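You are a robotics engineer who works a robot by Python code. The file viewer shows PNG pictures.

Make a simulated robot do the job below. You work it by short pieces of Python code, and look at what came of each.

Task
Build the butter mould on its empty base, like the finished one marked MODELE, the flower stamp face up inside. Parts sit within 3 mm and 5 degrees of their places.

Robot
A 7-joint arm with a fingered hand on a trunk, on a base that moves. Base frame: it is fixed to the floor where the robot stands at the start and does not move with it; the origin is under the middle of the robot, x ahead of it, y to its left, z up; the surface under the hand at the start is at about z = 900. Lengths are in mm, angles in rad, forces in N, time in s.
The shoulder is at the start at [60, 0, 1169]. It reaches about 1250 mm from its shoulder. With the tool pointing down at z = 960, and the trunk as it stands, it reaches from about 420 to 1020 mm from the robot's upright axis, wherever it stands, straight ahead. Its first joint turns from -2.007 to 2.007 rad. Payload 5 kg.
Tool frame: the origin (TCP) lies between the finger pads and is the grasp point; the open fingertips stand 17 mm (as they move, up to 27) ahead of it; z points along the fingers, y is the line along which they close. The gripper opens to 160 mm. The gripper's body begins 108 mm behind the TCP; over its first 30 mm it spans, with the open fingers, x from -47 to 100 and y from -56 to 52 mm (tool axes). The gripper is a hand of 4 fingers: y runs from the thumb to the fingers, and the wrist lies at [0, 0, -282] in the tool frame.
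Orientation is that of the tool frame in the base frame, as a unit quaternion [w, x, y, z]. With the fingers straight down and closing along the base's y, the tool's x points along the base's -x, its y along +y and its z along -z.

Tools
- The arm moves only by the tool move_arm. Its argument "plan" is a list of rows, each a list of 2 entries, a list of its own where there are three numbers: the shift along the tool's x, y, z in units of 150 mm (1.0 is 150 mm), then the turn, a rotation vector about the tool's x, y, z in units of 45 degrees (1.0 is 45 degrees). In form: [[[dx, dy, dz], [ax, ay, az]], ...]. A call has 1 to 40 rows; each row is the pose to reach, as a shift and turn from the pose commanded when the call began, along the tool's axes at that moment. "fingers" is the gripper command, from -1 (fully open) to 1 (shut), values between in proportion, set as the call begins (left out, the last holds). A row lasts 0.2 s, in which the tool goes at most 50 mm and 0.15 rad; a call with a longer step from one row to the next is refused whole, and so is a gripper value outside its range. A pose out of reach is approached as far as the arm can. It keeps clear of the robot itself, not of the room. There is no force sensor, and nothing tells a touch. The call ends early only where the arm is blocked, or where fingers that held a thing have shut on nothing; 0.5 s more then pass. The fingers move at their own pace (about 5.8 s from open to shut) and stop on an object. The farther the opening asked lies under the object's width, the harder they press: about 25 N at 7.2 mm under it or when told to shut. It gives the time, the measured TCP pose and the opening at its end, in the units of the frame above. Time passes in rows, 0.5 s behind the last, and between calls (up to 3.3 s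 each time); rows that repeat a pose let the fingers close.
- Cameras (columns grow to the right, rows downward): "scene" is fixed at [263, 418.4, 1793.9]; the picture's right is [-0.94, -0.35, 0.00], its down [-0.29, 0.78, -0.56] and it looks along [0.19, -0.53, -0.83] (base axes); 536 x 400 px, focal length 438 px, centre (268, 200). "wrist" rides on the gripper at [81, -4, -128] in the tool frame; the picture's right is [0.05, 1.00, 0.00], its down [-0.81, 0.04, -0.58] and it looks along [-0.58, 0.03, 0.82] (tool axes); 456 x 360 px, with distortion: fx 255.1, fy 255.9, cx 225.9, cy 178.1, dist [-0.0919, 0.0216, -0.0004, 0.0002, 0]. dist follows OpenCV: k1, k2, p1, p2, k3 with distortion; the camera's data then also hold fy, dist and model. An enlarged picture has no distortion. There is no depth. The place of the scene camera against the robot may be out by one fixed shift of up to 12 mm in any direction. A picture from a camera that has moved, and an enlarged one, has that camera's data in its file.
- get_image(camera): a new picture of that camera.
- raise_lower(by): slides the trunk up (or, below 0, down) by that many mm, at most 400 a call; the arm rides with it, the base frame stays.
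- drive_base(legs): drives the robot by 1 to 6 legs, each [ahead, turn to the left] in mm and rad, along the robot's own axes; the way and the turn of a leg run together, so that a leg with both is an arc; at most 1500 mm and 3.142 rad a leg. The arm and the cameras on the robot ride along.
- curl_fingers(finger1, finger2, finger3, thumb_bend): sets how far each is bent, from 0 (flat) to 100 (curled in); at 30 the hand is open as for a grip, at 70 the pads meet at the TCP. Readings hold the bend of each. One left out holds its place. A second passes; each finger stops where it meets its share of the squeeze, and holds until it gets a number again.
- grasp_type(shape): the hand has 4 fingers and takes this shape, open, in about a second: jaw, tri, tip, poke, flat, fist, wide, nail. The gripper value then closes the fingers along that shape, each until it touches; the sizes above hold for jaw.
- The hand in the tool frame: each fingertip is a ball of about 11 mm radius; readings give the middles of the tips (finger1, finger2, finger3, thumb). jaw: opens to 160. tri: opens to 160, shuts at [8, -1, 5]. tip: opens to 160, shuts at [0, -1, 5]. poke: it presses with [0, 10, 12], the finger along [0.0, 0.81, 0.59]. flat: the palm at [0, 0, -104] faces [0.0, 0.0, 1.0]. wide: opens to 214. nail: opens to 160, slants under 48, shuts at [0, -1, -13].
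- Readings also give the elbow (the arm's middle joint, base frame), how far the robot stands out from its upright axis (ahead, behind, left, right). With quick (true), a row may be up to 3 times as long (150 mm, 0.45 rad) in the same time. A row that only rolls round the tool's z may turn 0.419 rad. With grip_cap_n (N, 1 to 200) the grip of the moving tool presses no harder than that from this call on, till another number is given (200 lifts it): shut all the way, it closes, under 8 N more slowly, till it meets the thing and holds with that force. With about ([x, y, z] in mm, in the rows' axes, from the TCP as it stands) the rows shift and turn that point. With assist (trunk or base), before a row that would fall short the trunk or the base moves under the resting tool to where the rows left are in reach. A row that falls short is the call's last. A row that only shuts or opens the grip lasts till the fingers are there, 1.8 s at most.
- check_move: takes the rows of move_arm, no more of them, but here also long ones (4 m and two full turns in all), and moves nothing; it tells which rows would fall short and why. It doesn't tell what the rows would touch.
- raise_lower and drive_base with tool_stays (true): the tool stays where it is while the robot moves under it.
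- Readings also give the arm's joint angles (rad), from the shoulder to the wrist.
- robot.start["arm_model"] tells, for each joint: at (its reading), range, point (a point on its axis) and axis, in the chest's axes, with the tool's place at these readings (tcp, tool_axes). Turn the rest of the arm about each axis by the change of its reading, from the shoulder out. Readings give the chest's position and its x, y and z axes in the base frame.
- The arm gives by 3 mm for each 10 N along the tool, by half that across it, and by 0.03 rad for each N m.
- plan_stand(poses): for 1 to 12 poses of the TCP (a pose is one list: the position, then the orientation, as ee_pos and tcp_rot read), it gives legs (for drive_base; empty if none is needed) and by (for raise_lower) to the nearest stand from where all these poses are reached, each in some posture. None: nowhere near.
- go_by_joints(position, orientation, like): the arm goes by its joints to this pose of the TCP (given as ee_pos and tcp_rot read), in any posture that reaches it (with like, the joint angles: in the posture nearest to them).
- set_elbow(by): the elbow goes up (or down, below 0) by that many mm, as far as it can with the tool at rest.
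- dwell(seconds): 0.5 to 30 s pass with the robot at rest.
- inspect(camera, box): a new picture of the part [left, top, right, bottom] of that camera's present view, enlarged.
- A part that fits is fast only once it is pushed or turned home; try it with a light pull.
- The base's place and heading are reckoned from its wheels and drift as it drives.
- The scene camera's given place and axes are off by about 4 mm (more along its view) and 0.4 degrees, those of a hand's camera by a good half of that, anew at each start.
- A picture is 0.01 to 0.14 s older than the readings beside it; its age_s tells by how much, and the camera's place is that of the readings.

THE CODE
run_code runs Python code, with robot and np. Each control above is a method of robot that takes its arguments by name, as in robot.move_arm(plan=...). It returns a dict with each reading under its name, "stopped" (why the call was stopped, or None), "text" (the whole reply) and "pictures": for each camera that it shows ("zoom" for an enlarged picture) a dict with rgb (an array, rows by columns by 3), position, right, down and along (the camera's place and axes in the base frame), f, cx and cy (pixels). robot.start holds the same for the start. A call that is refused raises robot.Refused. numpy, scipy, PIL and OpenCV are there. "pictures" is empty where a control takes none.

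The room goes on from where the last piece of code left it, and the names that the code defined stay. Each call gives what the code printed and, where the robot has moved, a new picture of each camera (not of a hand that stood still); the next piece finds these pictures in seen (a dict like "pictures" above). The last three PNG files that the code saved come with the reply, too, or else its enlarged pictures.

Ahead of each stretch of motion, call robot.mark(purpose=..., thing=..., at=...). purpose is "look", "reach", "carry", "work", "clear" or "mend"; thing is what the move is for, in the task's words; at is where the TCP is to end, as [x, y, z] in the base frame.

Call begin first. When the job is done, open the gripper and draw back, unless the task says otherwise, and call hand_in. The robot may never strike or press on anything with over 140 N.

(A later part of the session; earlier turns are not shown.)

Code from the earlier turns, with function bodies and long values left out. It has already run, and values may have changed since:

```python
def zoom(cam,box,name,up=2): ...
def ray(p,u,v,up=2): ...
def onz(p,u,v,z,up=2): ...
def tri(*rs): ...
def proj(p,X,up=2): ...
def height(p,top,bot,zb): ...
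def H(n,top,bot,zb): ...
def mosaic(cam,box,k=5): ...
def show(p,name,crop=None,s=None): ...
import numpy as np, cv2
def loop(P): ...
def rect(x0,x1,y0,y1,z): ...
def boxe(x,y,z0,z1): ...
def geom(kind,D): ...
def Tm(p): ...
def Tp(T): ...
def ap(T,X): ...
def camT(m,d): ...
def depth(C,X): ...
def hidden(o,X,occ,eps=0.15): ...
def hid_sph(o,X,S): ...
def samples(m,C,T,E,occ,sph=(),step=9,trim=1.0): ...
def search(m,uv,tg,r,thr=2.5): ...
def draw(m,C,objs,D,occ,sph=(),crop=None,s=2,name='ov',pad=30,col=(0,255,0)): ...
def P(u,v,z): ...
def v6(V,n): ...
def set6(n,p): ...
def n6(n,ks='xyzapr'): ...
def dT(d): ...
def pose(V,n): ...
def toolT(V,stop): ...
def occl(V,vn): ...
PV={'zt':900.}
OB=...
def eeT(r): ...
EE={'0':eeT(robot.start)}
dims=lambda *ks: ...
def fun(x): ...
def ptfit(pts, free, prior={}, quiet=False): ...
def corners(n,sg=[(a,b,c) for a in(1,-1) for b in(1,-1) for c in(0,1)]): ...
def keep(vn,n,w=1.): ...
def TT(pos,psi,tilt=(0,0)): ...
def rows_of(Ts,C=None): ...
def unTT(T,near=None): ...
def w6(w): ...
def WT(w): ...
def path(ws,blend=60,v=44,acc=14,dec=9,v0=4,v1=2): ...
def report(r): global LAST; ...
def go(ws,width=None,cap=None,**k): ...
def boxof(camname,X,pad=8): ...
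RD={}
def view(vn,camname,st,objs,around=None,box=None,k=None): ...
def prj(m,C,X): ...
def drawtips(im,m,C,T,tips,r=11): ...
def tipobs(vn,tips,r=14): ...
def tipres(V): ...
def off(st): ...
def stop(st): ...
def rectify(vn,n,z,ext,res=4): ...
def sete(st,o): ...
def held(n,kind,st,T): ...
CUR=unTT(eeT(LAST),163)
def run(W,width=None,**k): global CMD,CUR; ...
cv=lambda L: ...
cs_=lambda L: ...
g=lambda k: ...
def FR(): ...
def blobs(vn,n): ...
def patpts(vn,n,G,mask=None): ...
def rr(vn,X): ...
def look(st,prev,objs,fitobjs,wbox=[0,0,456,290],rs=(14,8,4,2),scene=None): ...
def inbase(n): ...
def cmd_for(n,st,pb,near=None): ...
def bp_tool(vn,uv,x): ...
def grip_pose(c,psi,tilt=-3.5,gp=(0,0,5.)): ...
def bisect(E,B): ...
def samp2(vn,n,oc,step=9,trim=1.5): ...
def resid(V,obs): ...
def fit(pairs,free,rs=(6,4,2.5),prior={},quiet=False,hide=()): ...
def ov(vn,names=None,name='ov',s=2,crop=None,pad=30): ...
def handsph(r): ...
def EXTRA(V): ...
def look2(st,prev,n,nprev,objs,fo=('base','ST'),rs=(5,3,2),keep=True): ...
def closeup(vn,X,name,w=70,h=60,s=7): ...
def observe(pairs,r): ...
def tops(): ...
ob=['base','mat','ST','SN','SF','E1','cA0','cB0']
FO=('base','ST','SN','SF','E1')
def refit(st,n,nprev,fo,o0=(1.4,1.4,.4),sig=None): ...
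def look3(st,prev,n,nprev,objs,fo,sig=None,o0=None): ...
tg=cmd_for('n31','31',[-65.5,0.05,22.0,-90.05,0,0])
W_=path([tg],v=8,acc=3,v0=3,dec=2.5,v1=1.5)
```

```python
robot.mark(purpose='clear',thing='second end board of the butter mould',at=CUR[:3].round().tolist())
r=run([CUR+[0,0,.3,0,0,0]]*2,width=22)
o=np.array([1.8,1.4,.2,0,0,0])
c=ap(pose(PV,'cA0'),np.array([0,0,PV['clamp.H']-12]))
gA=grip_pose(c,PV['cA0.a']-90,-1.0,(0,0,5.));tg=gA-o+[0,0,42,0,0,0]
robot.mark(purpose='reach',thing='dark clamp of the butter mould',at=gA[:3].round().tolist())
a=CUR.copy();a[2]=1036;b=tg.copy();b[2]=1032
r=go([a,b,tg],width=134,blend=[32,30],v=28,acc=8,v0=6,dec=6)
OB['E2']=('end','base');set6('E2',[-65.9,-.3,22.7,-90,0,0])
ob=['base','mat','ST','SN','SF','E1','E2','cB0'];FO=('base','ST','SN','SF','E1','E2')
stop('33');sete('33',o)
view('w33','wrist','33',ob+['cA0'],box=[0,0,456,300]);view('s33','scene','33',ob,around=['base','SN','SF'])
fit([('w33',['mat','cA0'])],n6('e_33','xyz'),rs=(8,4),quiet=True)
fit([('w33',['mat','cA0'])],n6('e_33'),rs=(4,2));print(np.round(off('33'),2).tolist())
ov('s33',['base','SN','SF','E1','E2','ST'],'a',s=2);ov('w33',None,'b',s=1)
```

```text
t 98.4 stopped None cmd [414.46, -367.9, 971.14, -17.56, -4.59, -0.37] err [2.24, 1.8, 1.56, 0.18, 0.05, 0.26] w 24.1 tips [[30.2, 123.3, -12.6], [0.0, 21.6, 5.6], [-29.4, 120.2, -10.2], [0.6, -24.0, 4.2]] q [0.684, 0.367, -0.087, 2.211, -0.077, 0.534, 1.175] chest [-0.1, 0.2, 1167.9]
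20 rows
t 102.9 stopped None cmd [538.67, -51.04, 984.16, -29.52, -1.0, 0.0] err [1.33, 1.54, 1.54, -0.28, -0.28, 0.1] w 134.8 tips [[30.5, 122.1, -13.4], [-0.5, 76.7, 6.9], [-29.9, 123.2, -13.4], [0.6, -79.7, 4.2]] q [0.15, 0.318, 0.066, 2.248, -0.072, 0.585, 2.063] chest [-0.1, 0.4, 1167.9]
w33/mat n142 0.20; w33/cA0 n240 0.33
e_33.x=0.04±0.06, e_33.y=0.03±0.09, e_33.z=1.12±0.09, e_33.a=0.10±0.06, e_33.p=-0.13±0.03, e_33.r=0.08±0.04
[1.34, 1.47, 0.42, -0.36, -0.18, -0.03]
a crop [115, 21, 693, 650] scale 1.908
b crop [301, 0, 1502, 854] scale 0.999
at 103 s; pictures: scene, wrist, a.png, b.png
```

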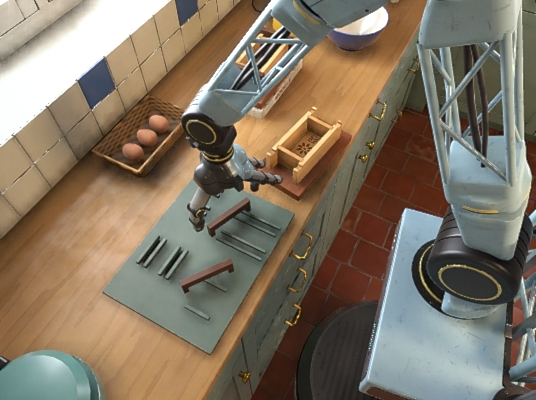

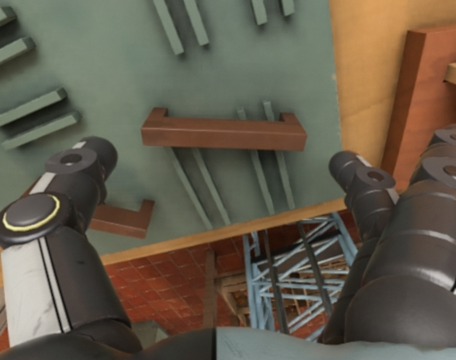

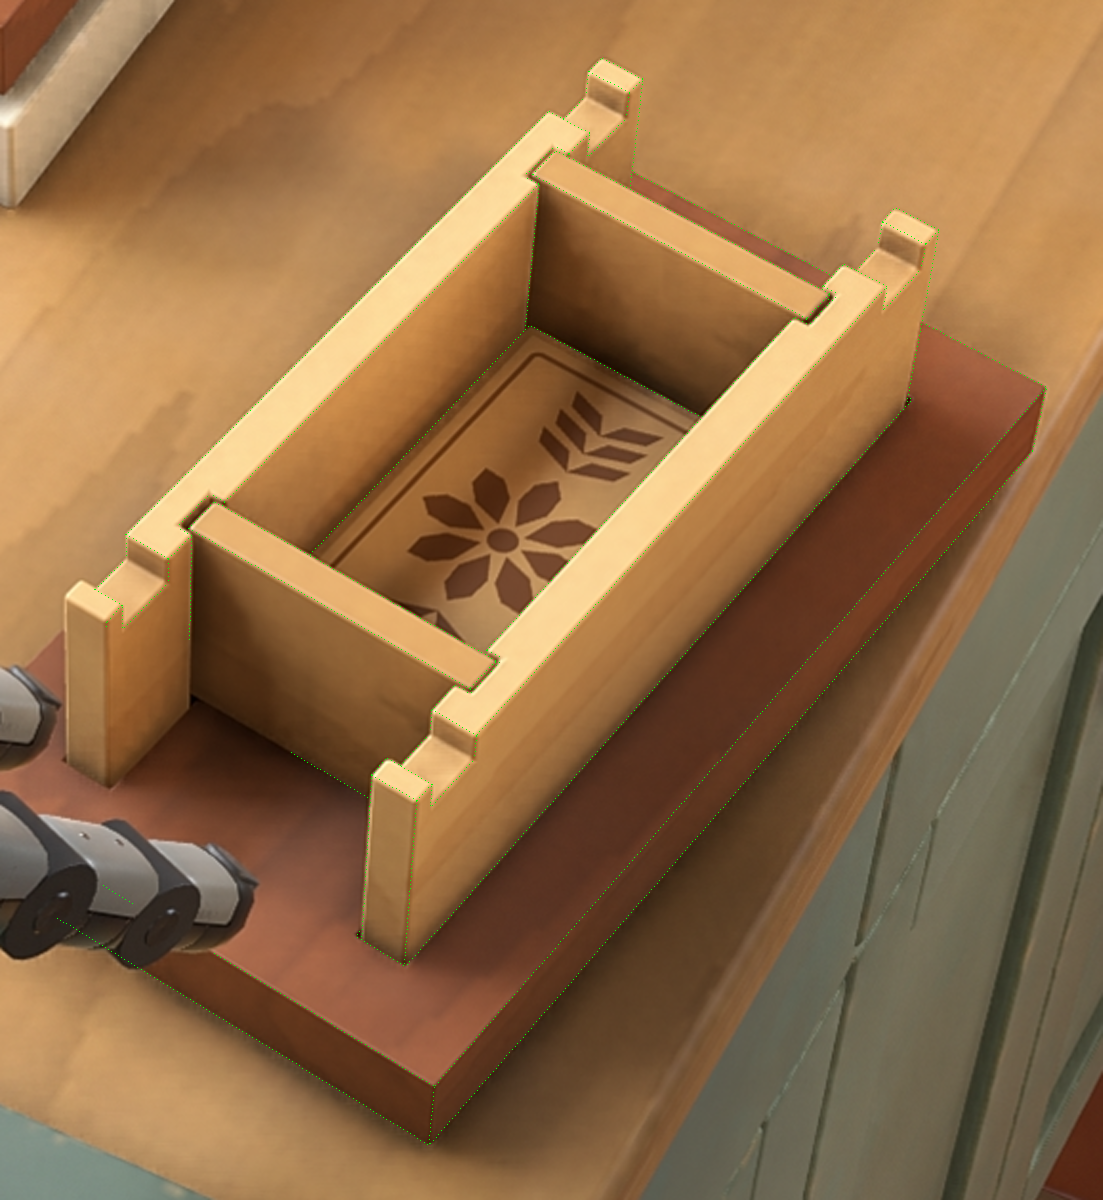

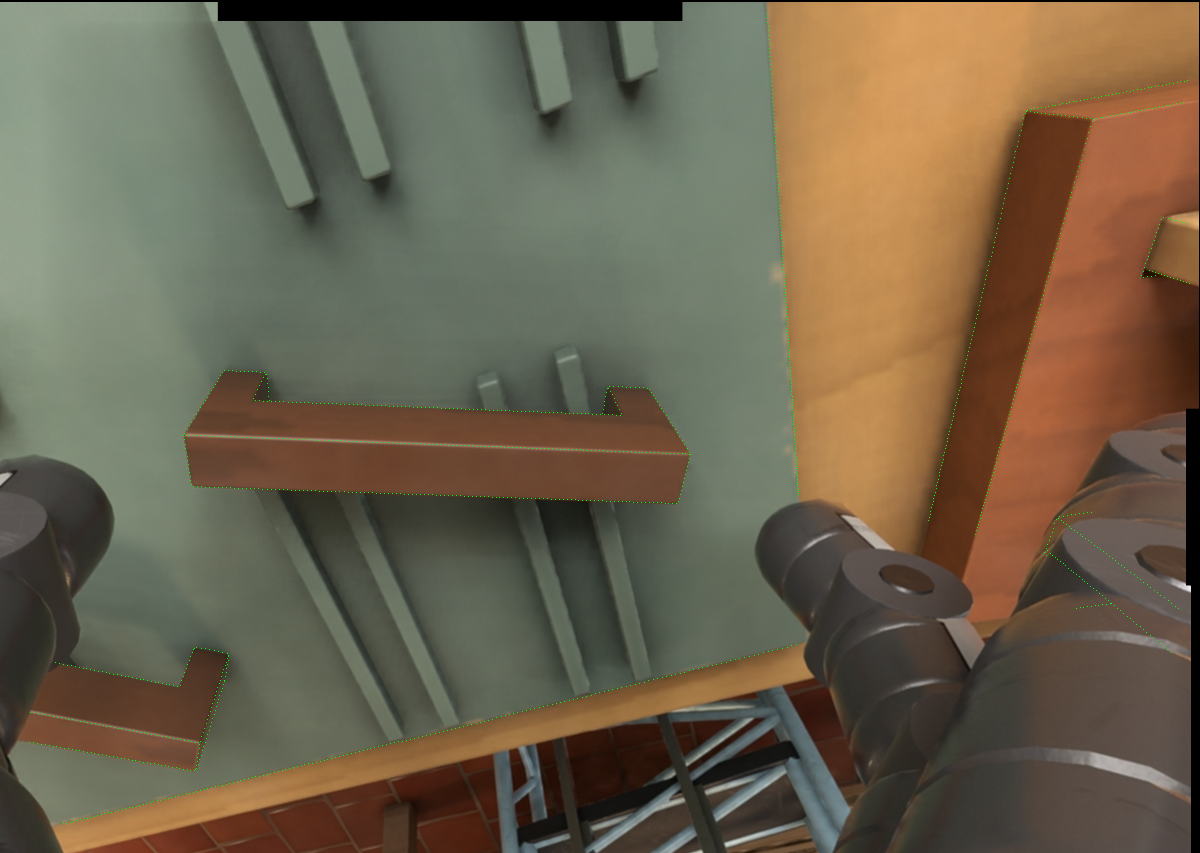

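```python
fit([('s33',['SN','SF','E1','E2'])],n6('SN','xya')+n6('SF','xya')+n6('E1','xya')+n6('E2','xya'),rs=(3,2));tops()
tg=gA-off('33')
r=go([tg],width=128,v=15,dec=4,acc=6)
r=run([CUR.copy()]*2,width=104,grip_cap_n=14)
stop('34');sete('34',off('33'))
held('n34','clamp','34',np.linalg.inv(toolT(PV,'34'))@pose(PV,'cA0'))
look('34','33',ob+['n34'],['mat','cB0'],rs=(6,3,2),wbox=[0,0,456,300],scene=['n34'])
fit([('w34',['n34']),('s34',['n34'])],n6('n34'),rs=(10,5,3,2))
print(np.round(Tp(pose(PV,'n34')),2),Tp(pose(PV,'cA0')))
print('tips',ap(np.linalg.inv(Tm(v6(PV,'n34'))),np.array(r['fingertips'])))
ov('w34',None,'a',s=1.5)
```

```text
s33/SN n214 0.39; s33/SF n188 0.37; s33/E1 n52 0.17; s33/E2 n46 0.44
SN.x=0.24±0.13, SN.y=40.10±0.06, SN.a=180.02±0.05, SF.x=-0.03±0.14, SF.y=-40.27±0.07, SF.a=-0.23±0.06, E1.x=65.57±0.13, E1.y=0.29±0.24, E1.a=-90.10±0.39, E2.x=-65.86±0.16, E2.y=-0.43±0.29, E2.a=-90.08±0.48
SN [[-65.41, 39.91, 79.14], [65.89, 39.95, 79.14]]
SF [[65.62, -40.49, 79.05], [-65.67, -39.95, 79.05]]
6 rows
t 104.4 stopped None cmd [539.14, -51.11, 941.94, -29.16, -0.82, 0.03] err [1.56, 2.21, -0.04, -0.16, -0.43, 0.18] w 127.9 tips [[29.6, 124.5, -14.3], [0.2, 73.8, 6.6], [-29.9, 123.2, -13.4], [-0.9, -76.5, 3.3]] q [0.136, 0.398, 0.051, 2.26, -0.082, 0.492, 2.065] chest [0.0, 0.4, 1167.9]
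t 105.9 stopped None cmd [539.14, -51.11, 941.94, -29.16, -0.82, 0.03] err [2.16, 2.11, 0.46, -0.16, -0.09, 0.09] w 112.9 tips [[29.9, 105.2, 0.1], [-0.5, 66.1, 6.6], [-30.2, 107.6, -1.4], [-0.5, -69.3, 4.9]] q [0.138, 0.396, 0.052, 2.262, -0.08, 0.49, 2.063] chest [-0.1, 0.4, 1167.9]
w34/mat n123 0.11; w34/cB0 n79 0.41
e_34.x=-0.08±0.17, e_34.y=0.44±0.14, e_34.z=0.10±0.15, e_34.a=-0.17±0.06, e_34.p=-0.15±0.08, e_34.r=0.04±0.06
off [1.88, 1.76, 0.37, -0.2, -0.26, -0.05]
w34/n34 n228 0.39; s34/n34 n96 0.40
n34.x=-0.33±0.09, n34.y=-1.26±0.08, n34.z=35.00±0.09, n34.a=-89.95±0.12, n34.p=0.70±0.18, n34.r=180.04±0.18
[541.  -48.6 907.3  60.6   0.4   0.1] [540.4 -49.7 907.3  60.5   0.    0. ]
tips [[-106.   -30.3   36.2]
 [ -67.     0.1   29.2]
 [-108.4   29.8   37.7]
 [  68.4    0.2   29.3]]
a crop [344, 0, 1502, 928] scale 1.036
at 106 s; pictures: scene, wrist, a.png
```

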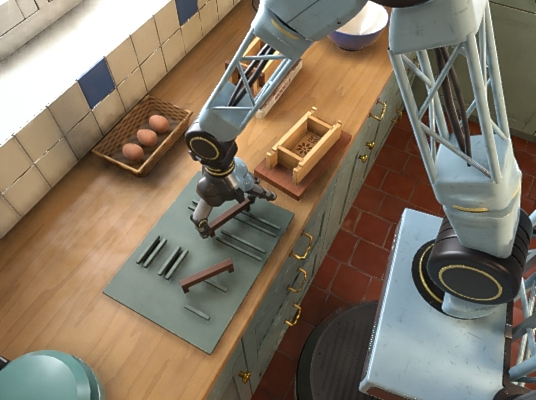

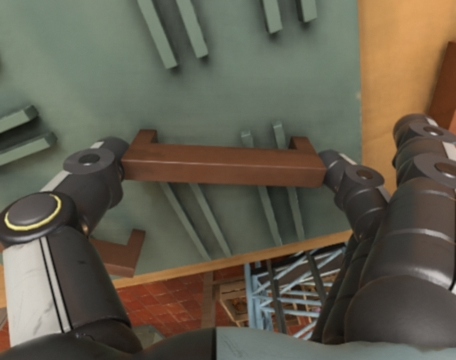

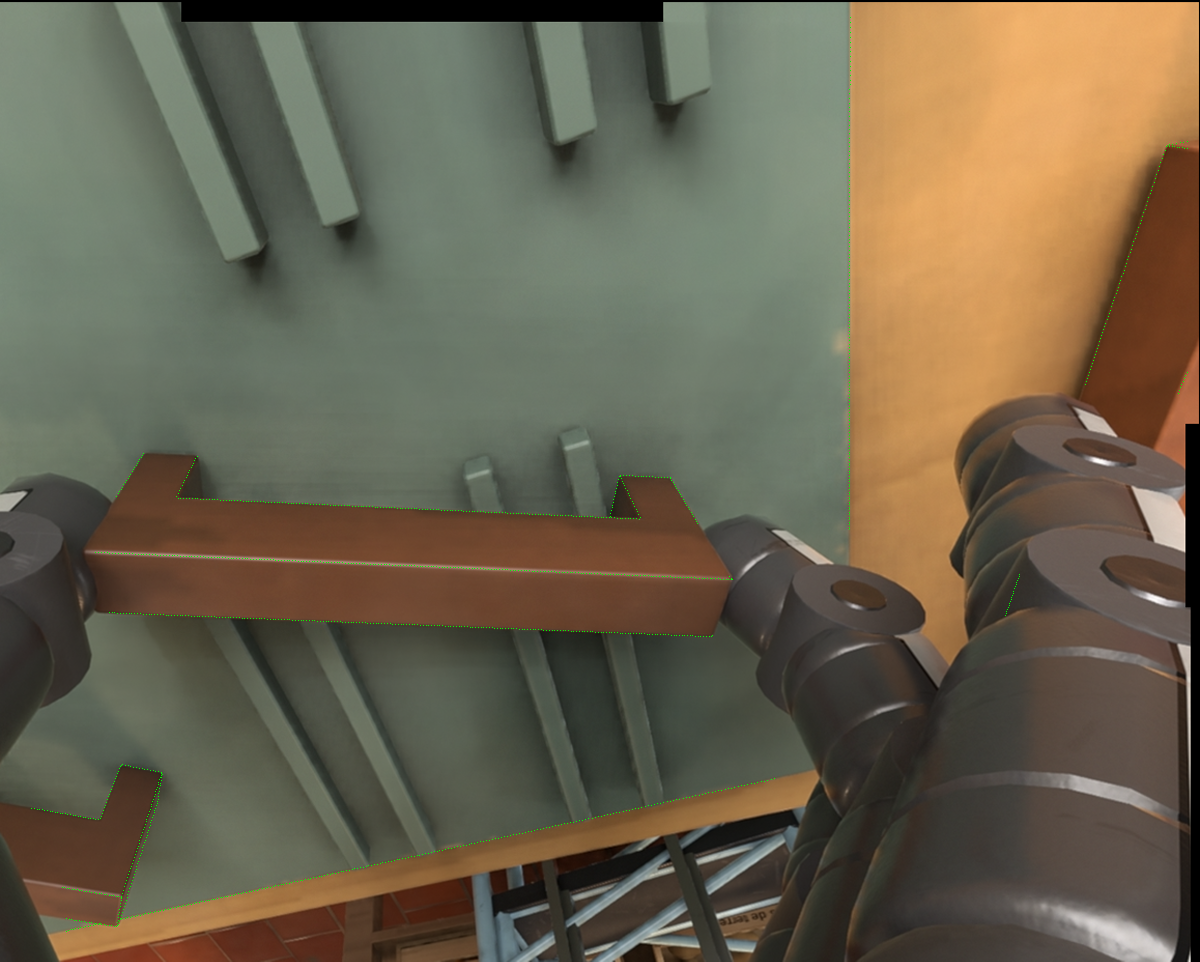

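```python
tg=cmd_for('n34','34',[-88.0,0,85,90,0,0],near=72)+off('34')-np.array([1.3,1.4,.6,-.1,0,0]);print(tg)
robot.mark(purpose='carry',thing='dark clamp of the butter mould',at=(tg[:3]-[0,0,34]).round().tolist())
a=CUR.copy();a[2]=1046;b=tg.copy();b[2]=1046
r=go([a,b,tg],blend=[30,22],v=34,acc=7,v0=3,dec=6)
assert not r['stopped']
look3('35','34','n35','n34',ob,FO,o0=(1.3,1.4,.6))
ov('s35',['base','n35','SN','SF'],'a',s=2);ov('w35',None,'b',s=1.5)
```

```text
[ 409.2 -389.  1021.3   72.9   -0.7    0. ]
26 rows
t 111.6 stopped None cmd [409.23, -389.05, 1021.29, 72.87, -0.7, 0.04] err [0.37, 1.55, 1.11, -0.44, -0.31, -0.21] w 120.1 tips [[30.1, 98.6, 3.0], [-0.5, 66.1, 6.6], [-29.9, 107.6, -2.0], [-0.5, -69.1, 3.4]] q [0.969, 0.307, 0.147, 2.145, -0.061, 0.675, -0.476] chest [-0.2, 0.3, 1167.8]
w35/base n152 0.35; w35/ST n101 0.60; w35/SN n206 0.34; w35/SF n205 0.24; w35/E2 n93 0.71; w35/n35 n248 0.21; s35/n35 n114 0.27
e_35.x=-0.11±0.08, e_35.y=0.38±0.05, e_35.z=-0.36±0.08, e_35.a=-0.21±0.04, e_35.p=0.04±0.06, e_35.r=-0.02±0.03, n35.x=-0.39±0.08, n35.y=-1.34±0.06, n35.z=34.43±0.15, n35.a=-89.71±0.12, n35.p=1.77±0.20, n35.r=179.99±0.14
off [0.69, 1.33, 1.48, -0.41, -0.52, -0.17] in base [-88.41, 0.35, 86.43, 89.44, -0.55, 0.12]
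a crop [43, 38, 693, 740] scale 1.709
b crop [404, 0, 1079, 644] scale 1.5
at 112 s; pictures: scene, wrist, a.png, b.png
```

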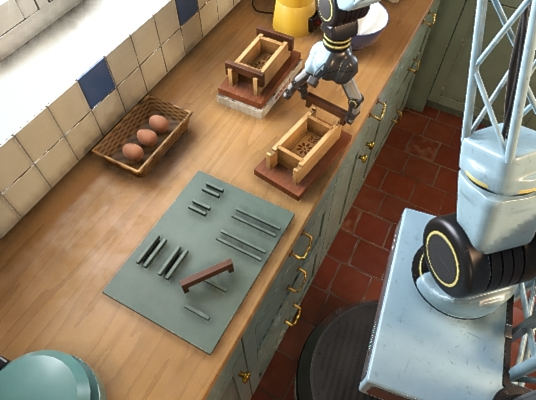

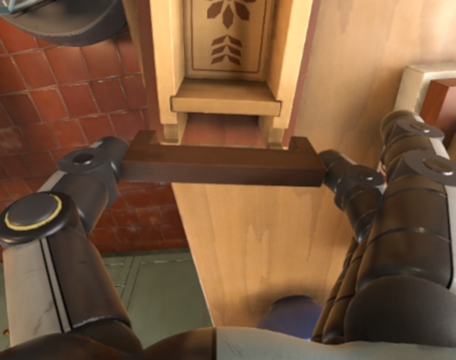

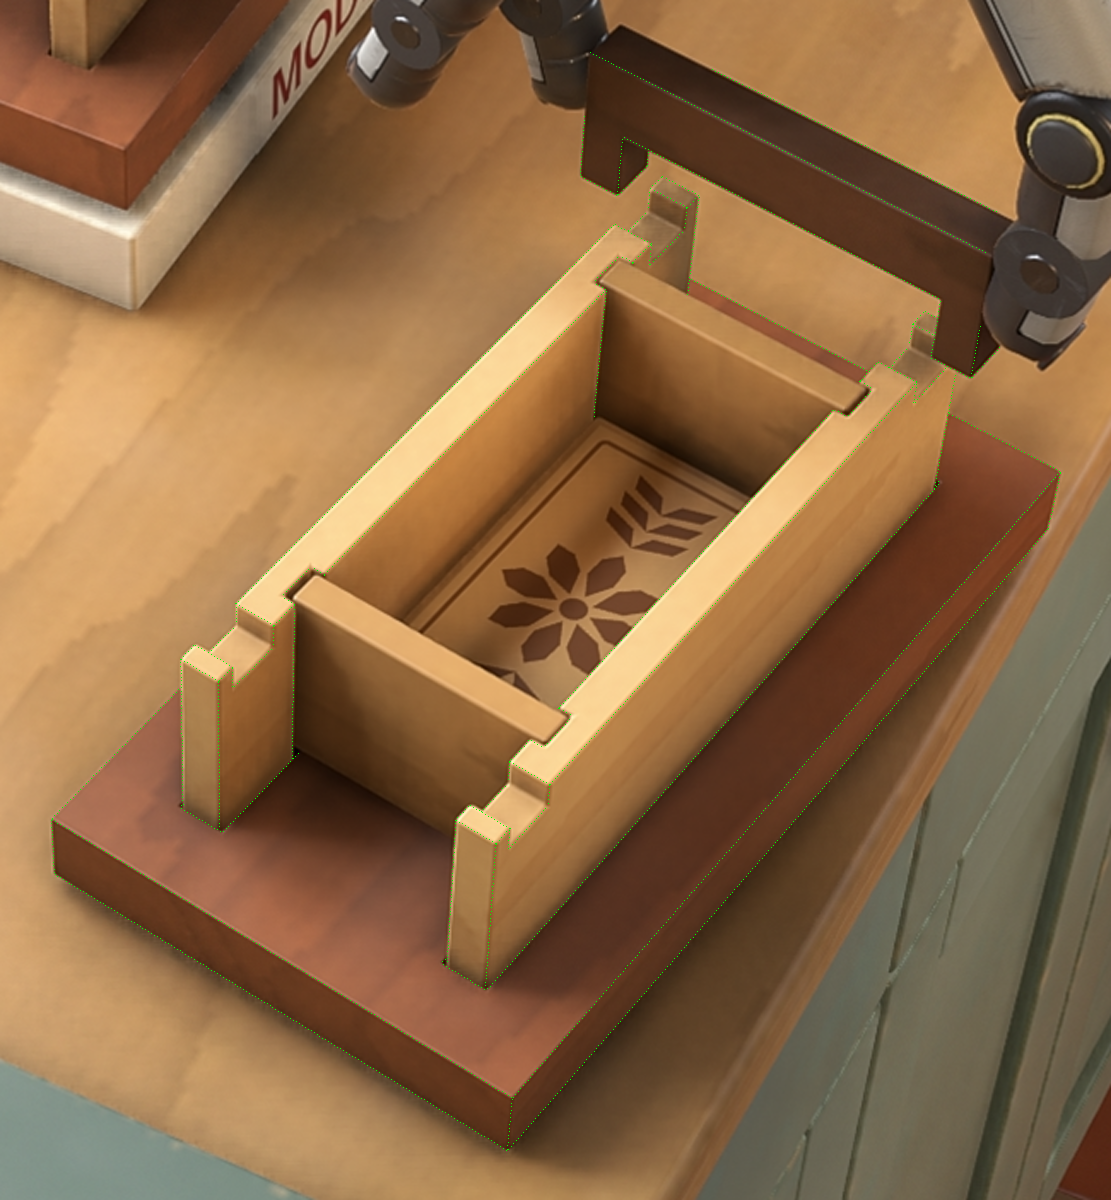

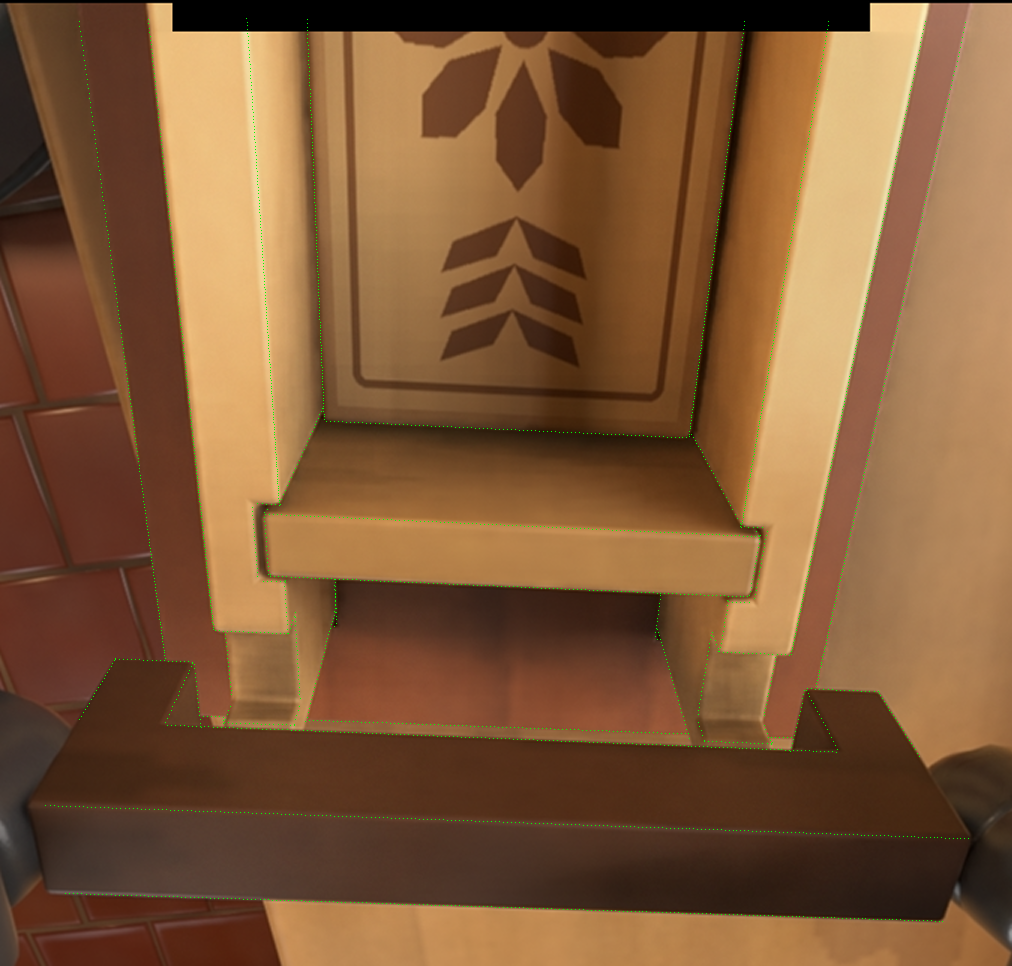

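```python
tg=cmd_for('n35','35',[-87.95,0.03,61.5,90,0,0]);print(tg)
r=run([tg+[0,0,h,0,0,0] for h in(21,16,12,8.5,5,2,0)])
look3('36','35','n36','n35',ob,FO,sig=.5)
ov('w36',None,'b',s=2,crop=[380,250,1100,680]);closeup('s36',[-88,0,79],'a',160,120,3)
```

```text
[ 409.3 -388.7  996.4   73.4   -1.2    0.2]
t 113.3 stopped None cmd [409.33, -388.67, 996.36, 73.43, -1.25, 0.15] err [0.27, 1.17, 0.54, 0.06, -0.2, 0.05] w 120.1 tips [[30.1, 98.6, 3.0], [-0.5, 66.1, 6.6], [-29.9, 107.6, -2.0], [-0.5, -69.1, 3.4]] q [0.972, 0.346, 0.147, 2.162, -0.061, 0.618, -0.497] chest [-0.1, 0.2, 1167.8]
w36/base n110 0.35; w36/ST n115 0.58; w36/SN n192 0.72; w36/SF n169 0.42; w36/E2 n105 0.94; w36/n36 n204 0.21; s36/n36 n95 0.38
e_36.x=0.40±0.07, e_36.y=0.82±0.04, e_36.z=-0.66±0.08, e_36.a=-0.10±0.03, e_36.p=0.03±0.07, e_36.r=0.02±0.03, n36.x=-0.33±0.09, n36.y=-1.47±0.09, n36.z=34.29±0.18, n36.a=-89.77±0.14, n36.p=1.68±0.21, n36.r=180.05±0.18
off [1.15, 1.33, 1.22, 0.04, -0.3, 0.08] in base [-87.61, -0.15, 61.38, 90.51, -0.14, -0.19]
b crop [380, 250, 1100, 680] scale 1.667
a (240, 320, 3) scale 3
at 113 s; pictures: scene, wrist, b.png, a.png
```

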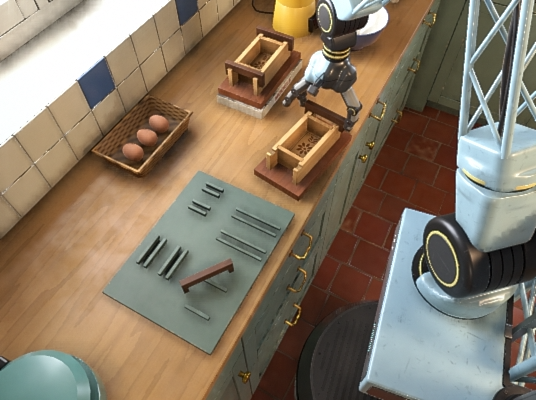

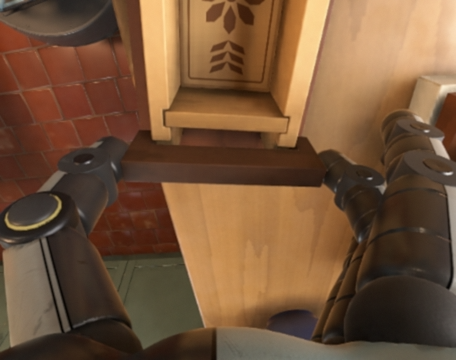

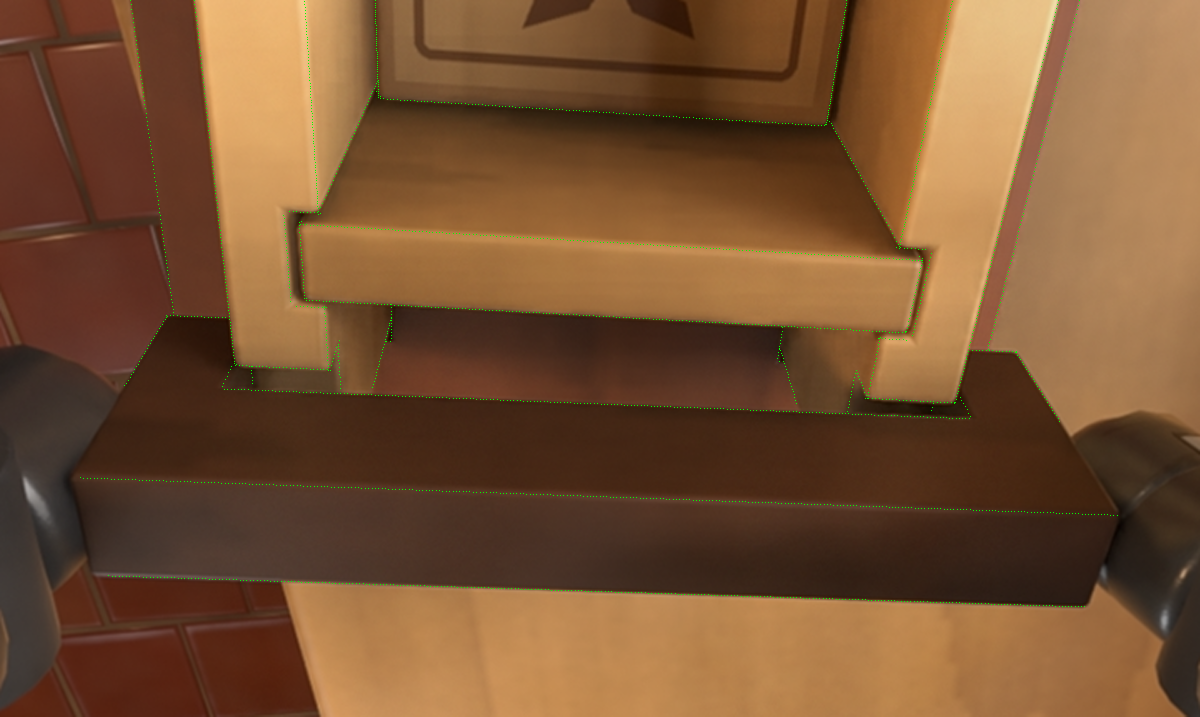

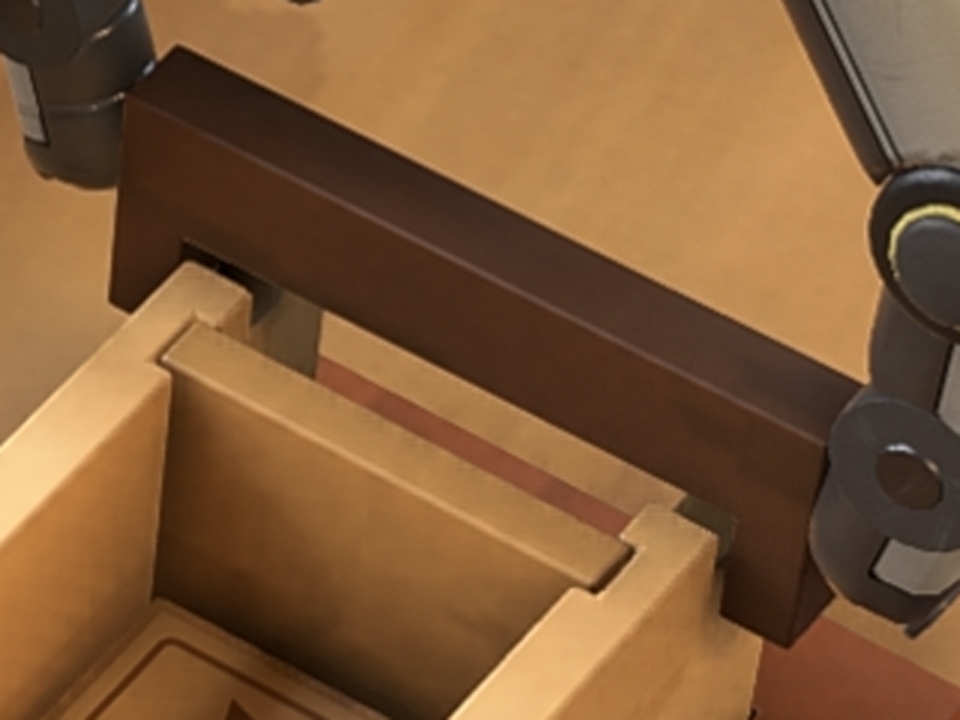

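```python
tg=cmd_for('n36','36',[-87.95,0.0,49.6,90.1,0,0]);print(tg)
robot.mark(purpose='work',thing='dark clamp of the butter mould',at=tg[:3].round().tolist())
r=run([tg+[0,0,h,0,0,0] for h in(10.5,8.3,5,1.8,0)])
look3('37','36','n37','n36',ob,FO,sig=.5)
ov('w37',None,'b',s=2,crop=[380,250,1100,680]);closeup('s37',[-88,0,75],'a',160,120,3)
```

```text
[ 409.  -388.8  984.6   73.    -1.4   -0. ]
t 114.5 stopped None cmd [409.04, -388.83, 984.58, 73.02, -1.38, -0.04] err [1.06, 0.83, 0.42, -0.01, -0.13, -0.23] w 120.2 tips [[30.1, 98.6, 3.0], [-0.5, 66.1, 6.6], [-29.9, 107.6, -2.0], [-0.5, -69.1, 3.4]] q [0.962, 0.361, 0.138, 2.171, -0.07, 0.586, -0.48] chest [-0.3, 0.4, 1167.9]
w37/base n79 0.46; w37/ST n120 0.20; w37/SN n187 0.92; w37/SF n174 0.69; w37/E2 n109 0.52; w37/n37 n177 0.15; s37/n37 n78 0.47
e_37.x=0.69±0.06, e_37.y=-0.15±0.03, e_37.z=-2.51±0.08, e_37.a=-0.22±0.04, e_37.p=0.00±0.07, e_37.r=0.08±0.03, n37.x=-0.24±0.10, n37.y=-1.48±0.09, n37.z=34.16±0.19, n37.a=-89.81±0.15, n37.p=1.76±0.22, n37.r=179.53±0.24
off [1.06, 1.56, 2.93, -0.09, -0.35, -0.22] in base [-87.84, 0.14, 51.44, 90.01, -0.02, -0.22]
b crop [380, 250, 1100, 680] scale 1.667
a (240, 320, 3) scale 3
at 115 s; pictures: scene, wrist, b.png, a.png
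```

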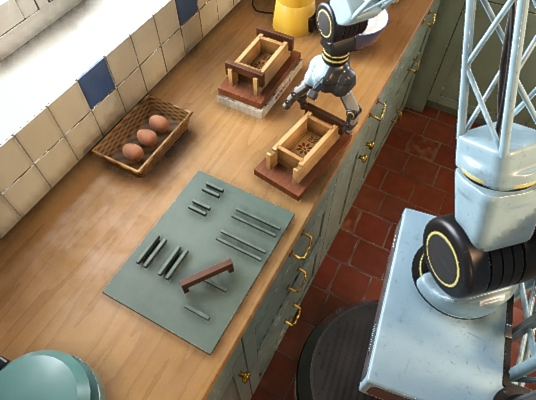

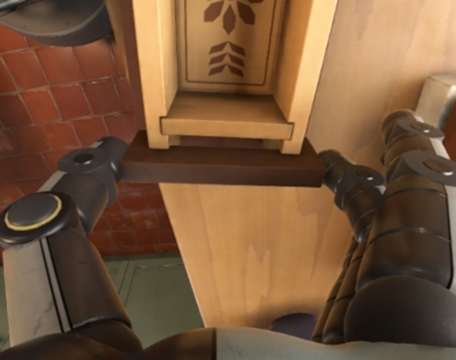

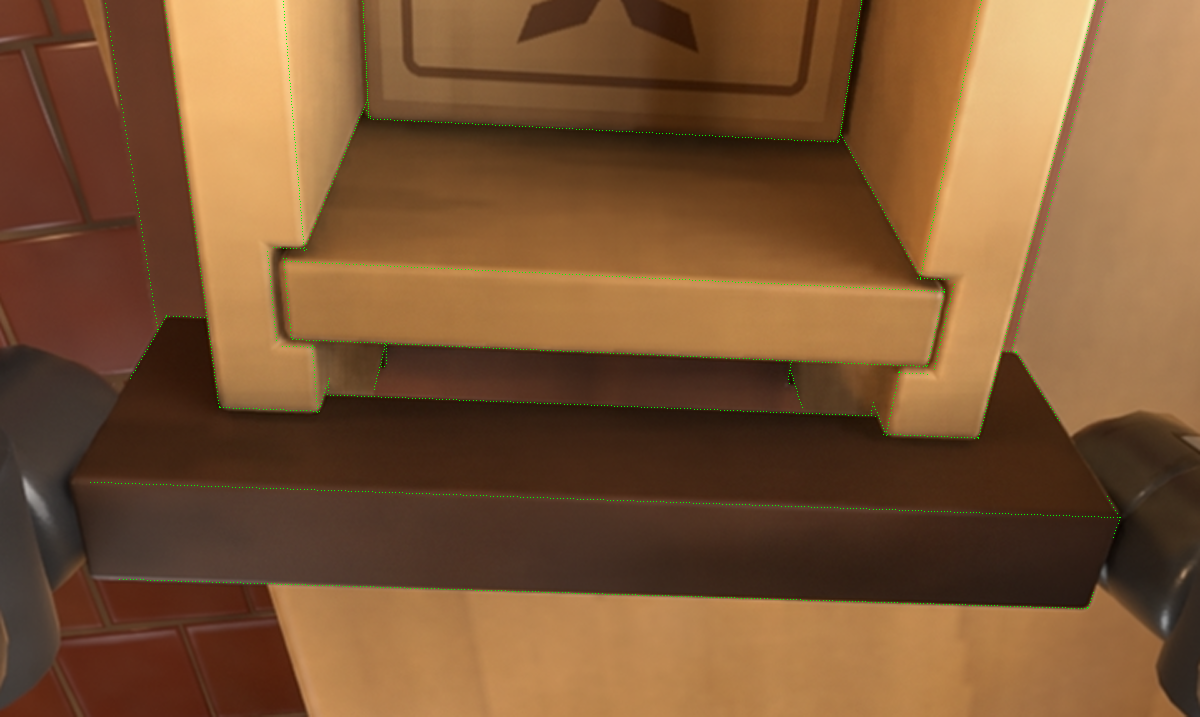

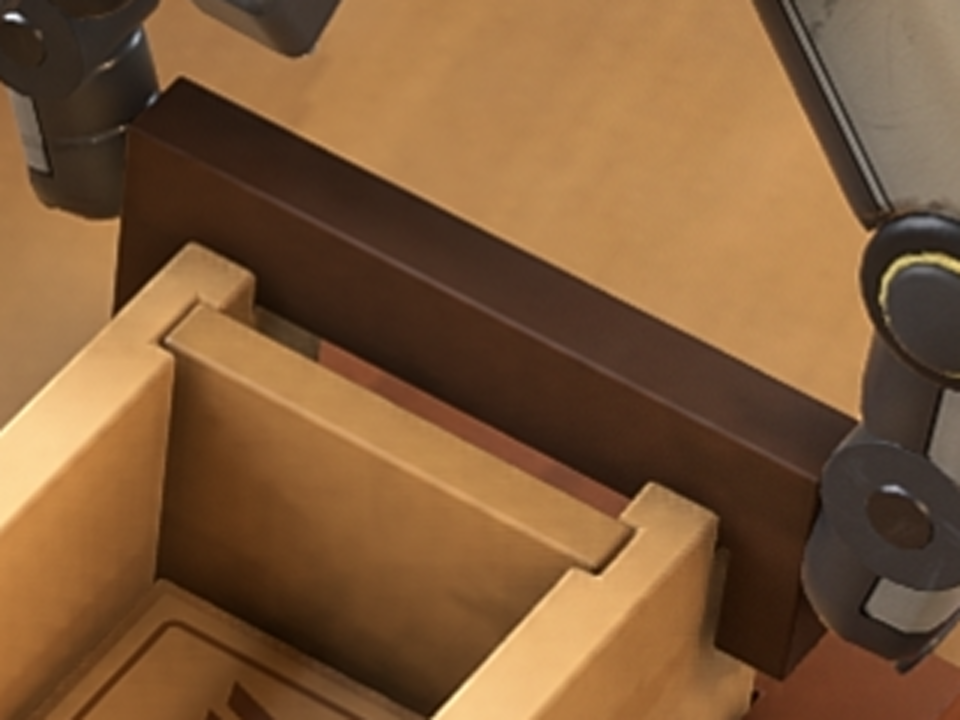

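```python
robot.mark(purpose='clear',thing='dark clamp of the butter mould',at=CUR[:3].round().tolist())
r=run([CUR+[0,0,1.2,0,0,0]]*2,width=134)
o=np.array([1.4,1.5,.3,0,0,0])
c=ap(pose(PV,'cB0'),np.array([0,0,PV['clamp.H']-12]))
gB=grip_pose(c,PV['cB0.a']+90,-1.2,(0,-.5,5.));tg=gB-o+[0,0,42,0,0,0]
robot.mark(purpose='reach',thing='second dark clamp of the butter mould',at=gB[:3].round().tolist())
a=CUR.copy();a[2]=1050;b=tg.copy();b[2]=1036
r=go([a,b,tg],blend=[32,45],v=42,acc=10,v0=6,dec=8)
OB['C1']=('clamp','base');set6('C1',[-87.9,.1,51.2,90,0,0])
ob=['base','mat','ST','SN','SF','E1','E2','C1'];FO=('base','ST','SN','SF','E1','E2','C1')
stop('38');sete('38',o)
view('w38','wrist','38',ob+['cB0'],box=[0,0,456,300]);view('s38','scene','38',ob,around=['base','SN','SF','C1'])
fit([('w38',['mat','cB0'])],n6('e_38','xyz'),rs=(8,4),quiet=True)
fit([('w38',['mat','cB0'])],n6('e_38'),rs=(4,2));print(np.round(off('38'),2).tolist())
fit([('s38',['SN','SF','E1','E2','C1'])],n6('SN','xya')+n6('SF','xya')+n6('E1','xya')+n6('E2','xya')+n6('C1','xya'),rs=(3,2));tops()
ov('s38',['base','SN','SF','E1','E2','C1'],'a',s=2);ov('w38',None,'b',s=1)
```

```text
t 115.4 stopped None cmd [409.04, -388.83, 985.78, 73.02, -1.38, -0.04] err [1.16, 0.73, -0.88, -0.01, -0.29, -0.21] w 124.7 tips [[30.1, 98.6, 3.0], [0.0, 69.4, 7.1], [-29.9, 107.6, -2.0], [0.3, -72.2, 5.1]] q [0.963, 0.361, 0.138, 2.173, -0.068, 0.585, -0.482] chest [-0.1, 0.2, 1167.7]
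19 rows
t 119.6 stopped None cmd [525.98, 102.85, 984.07, 136.78, -1.2, 0.0] err [0.02, 1.35, -0.07, -0.11, 0.18, -0.09] w 135.4 tips [[29.3, 124.4, -15.2], [0.5, 77.5, 7.3], [-30.3, 124.1, -14.7], [1.0, -79.6, 4.9]] q [0.272, 0.347, 0.552, 2.274, -0.321, 0.574, -0.297] chest [-0.2, 0.5, 1167.6]
w38/mat n253 0.12; w38/cB0 n204 0.27
e_38.x=-0.51±0.04, e_38.y=0.59±0.07, e_38.z=0.02±0.06, e_38.a=-0.12±0.04, e_38.p=-0.19±0.02, e_38.r=-0.14±0.02
[0.79, 1.42, -0.07, 0.03, 0.06, -0.28]
s38/SN n168 0.41; s38/SF n182 0.32; s38/E1 n60 0.21; s38/E2 n46 0.39; s38/C1 n126 0.19
SN.x=0.09±0.14, SN.y=40.11±0.07, SN.a=180.05±0.06, SF.x=-0.13±0.14, SF.y=-40.34±0.08, SF.a=-0.20±0.06, E1.x=65.58±0.12, E1.y=0.11±0.24, E1.a=-90.12±0.32, E2.x=-65.84±0.17, E2.y=-0.48±0.28, E2.a=-90.15±0.48, C1.x=-87.92±0.10, C1.y=-0.08±0.13, C1.a=90.06±0.15
SN [[-65.56, 39.87, 79.14], [65.74, 40.0, 79.14]]
SF [[65.52, -40.53, 79.05], [-65.78, -40.06, 79.05]]
a crop [43, 23, 693, 680] scale 1.826
b crop [0, 0, 1350, 986] scale 0.889
at 120 s; pictures: scene, wrist, a.png, b.png
```

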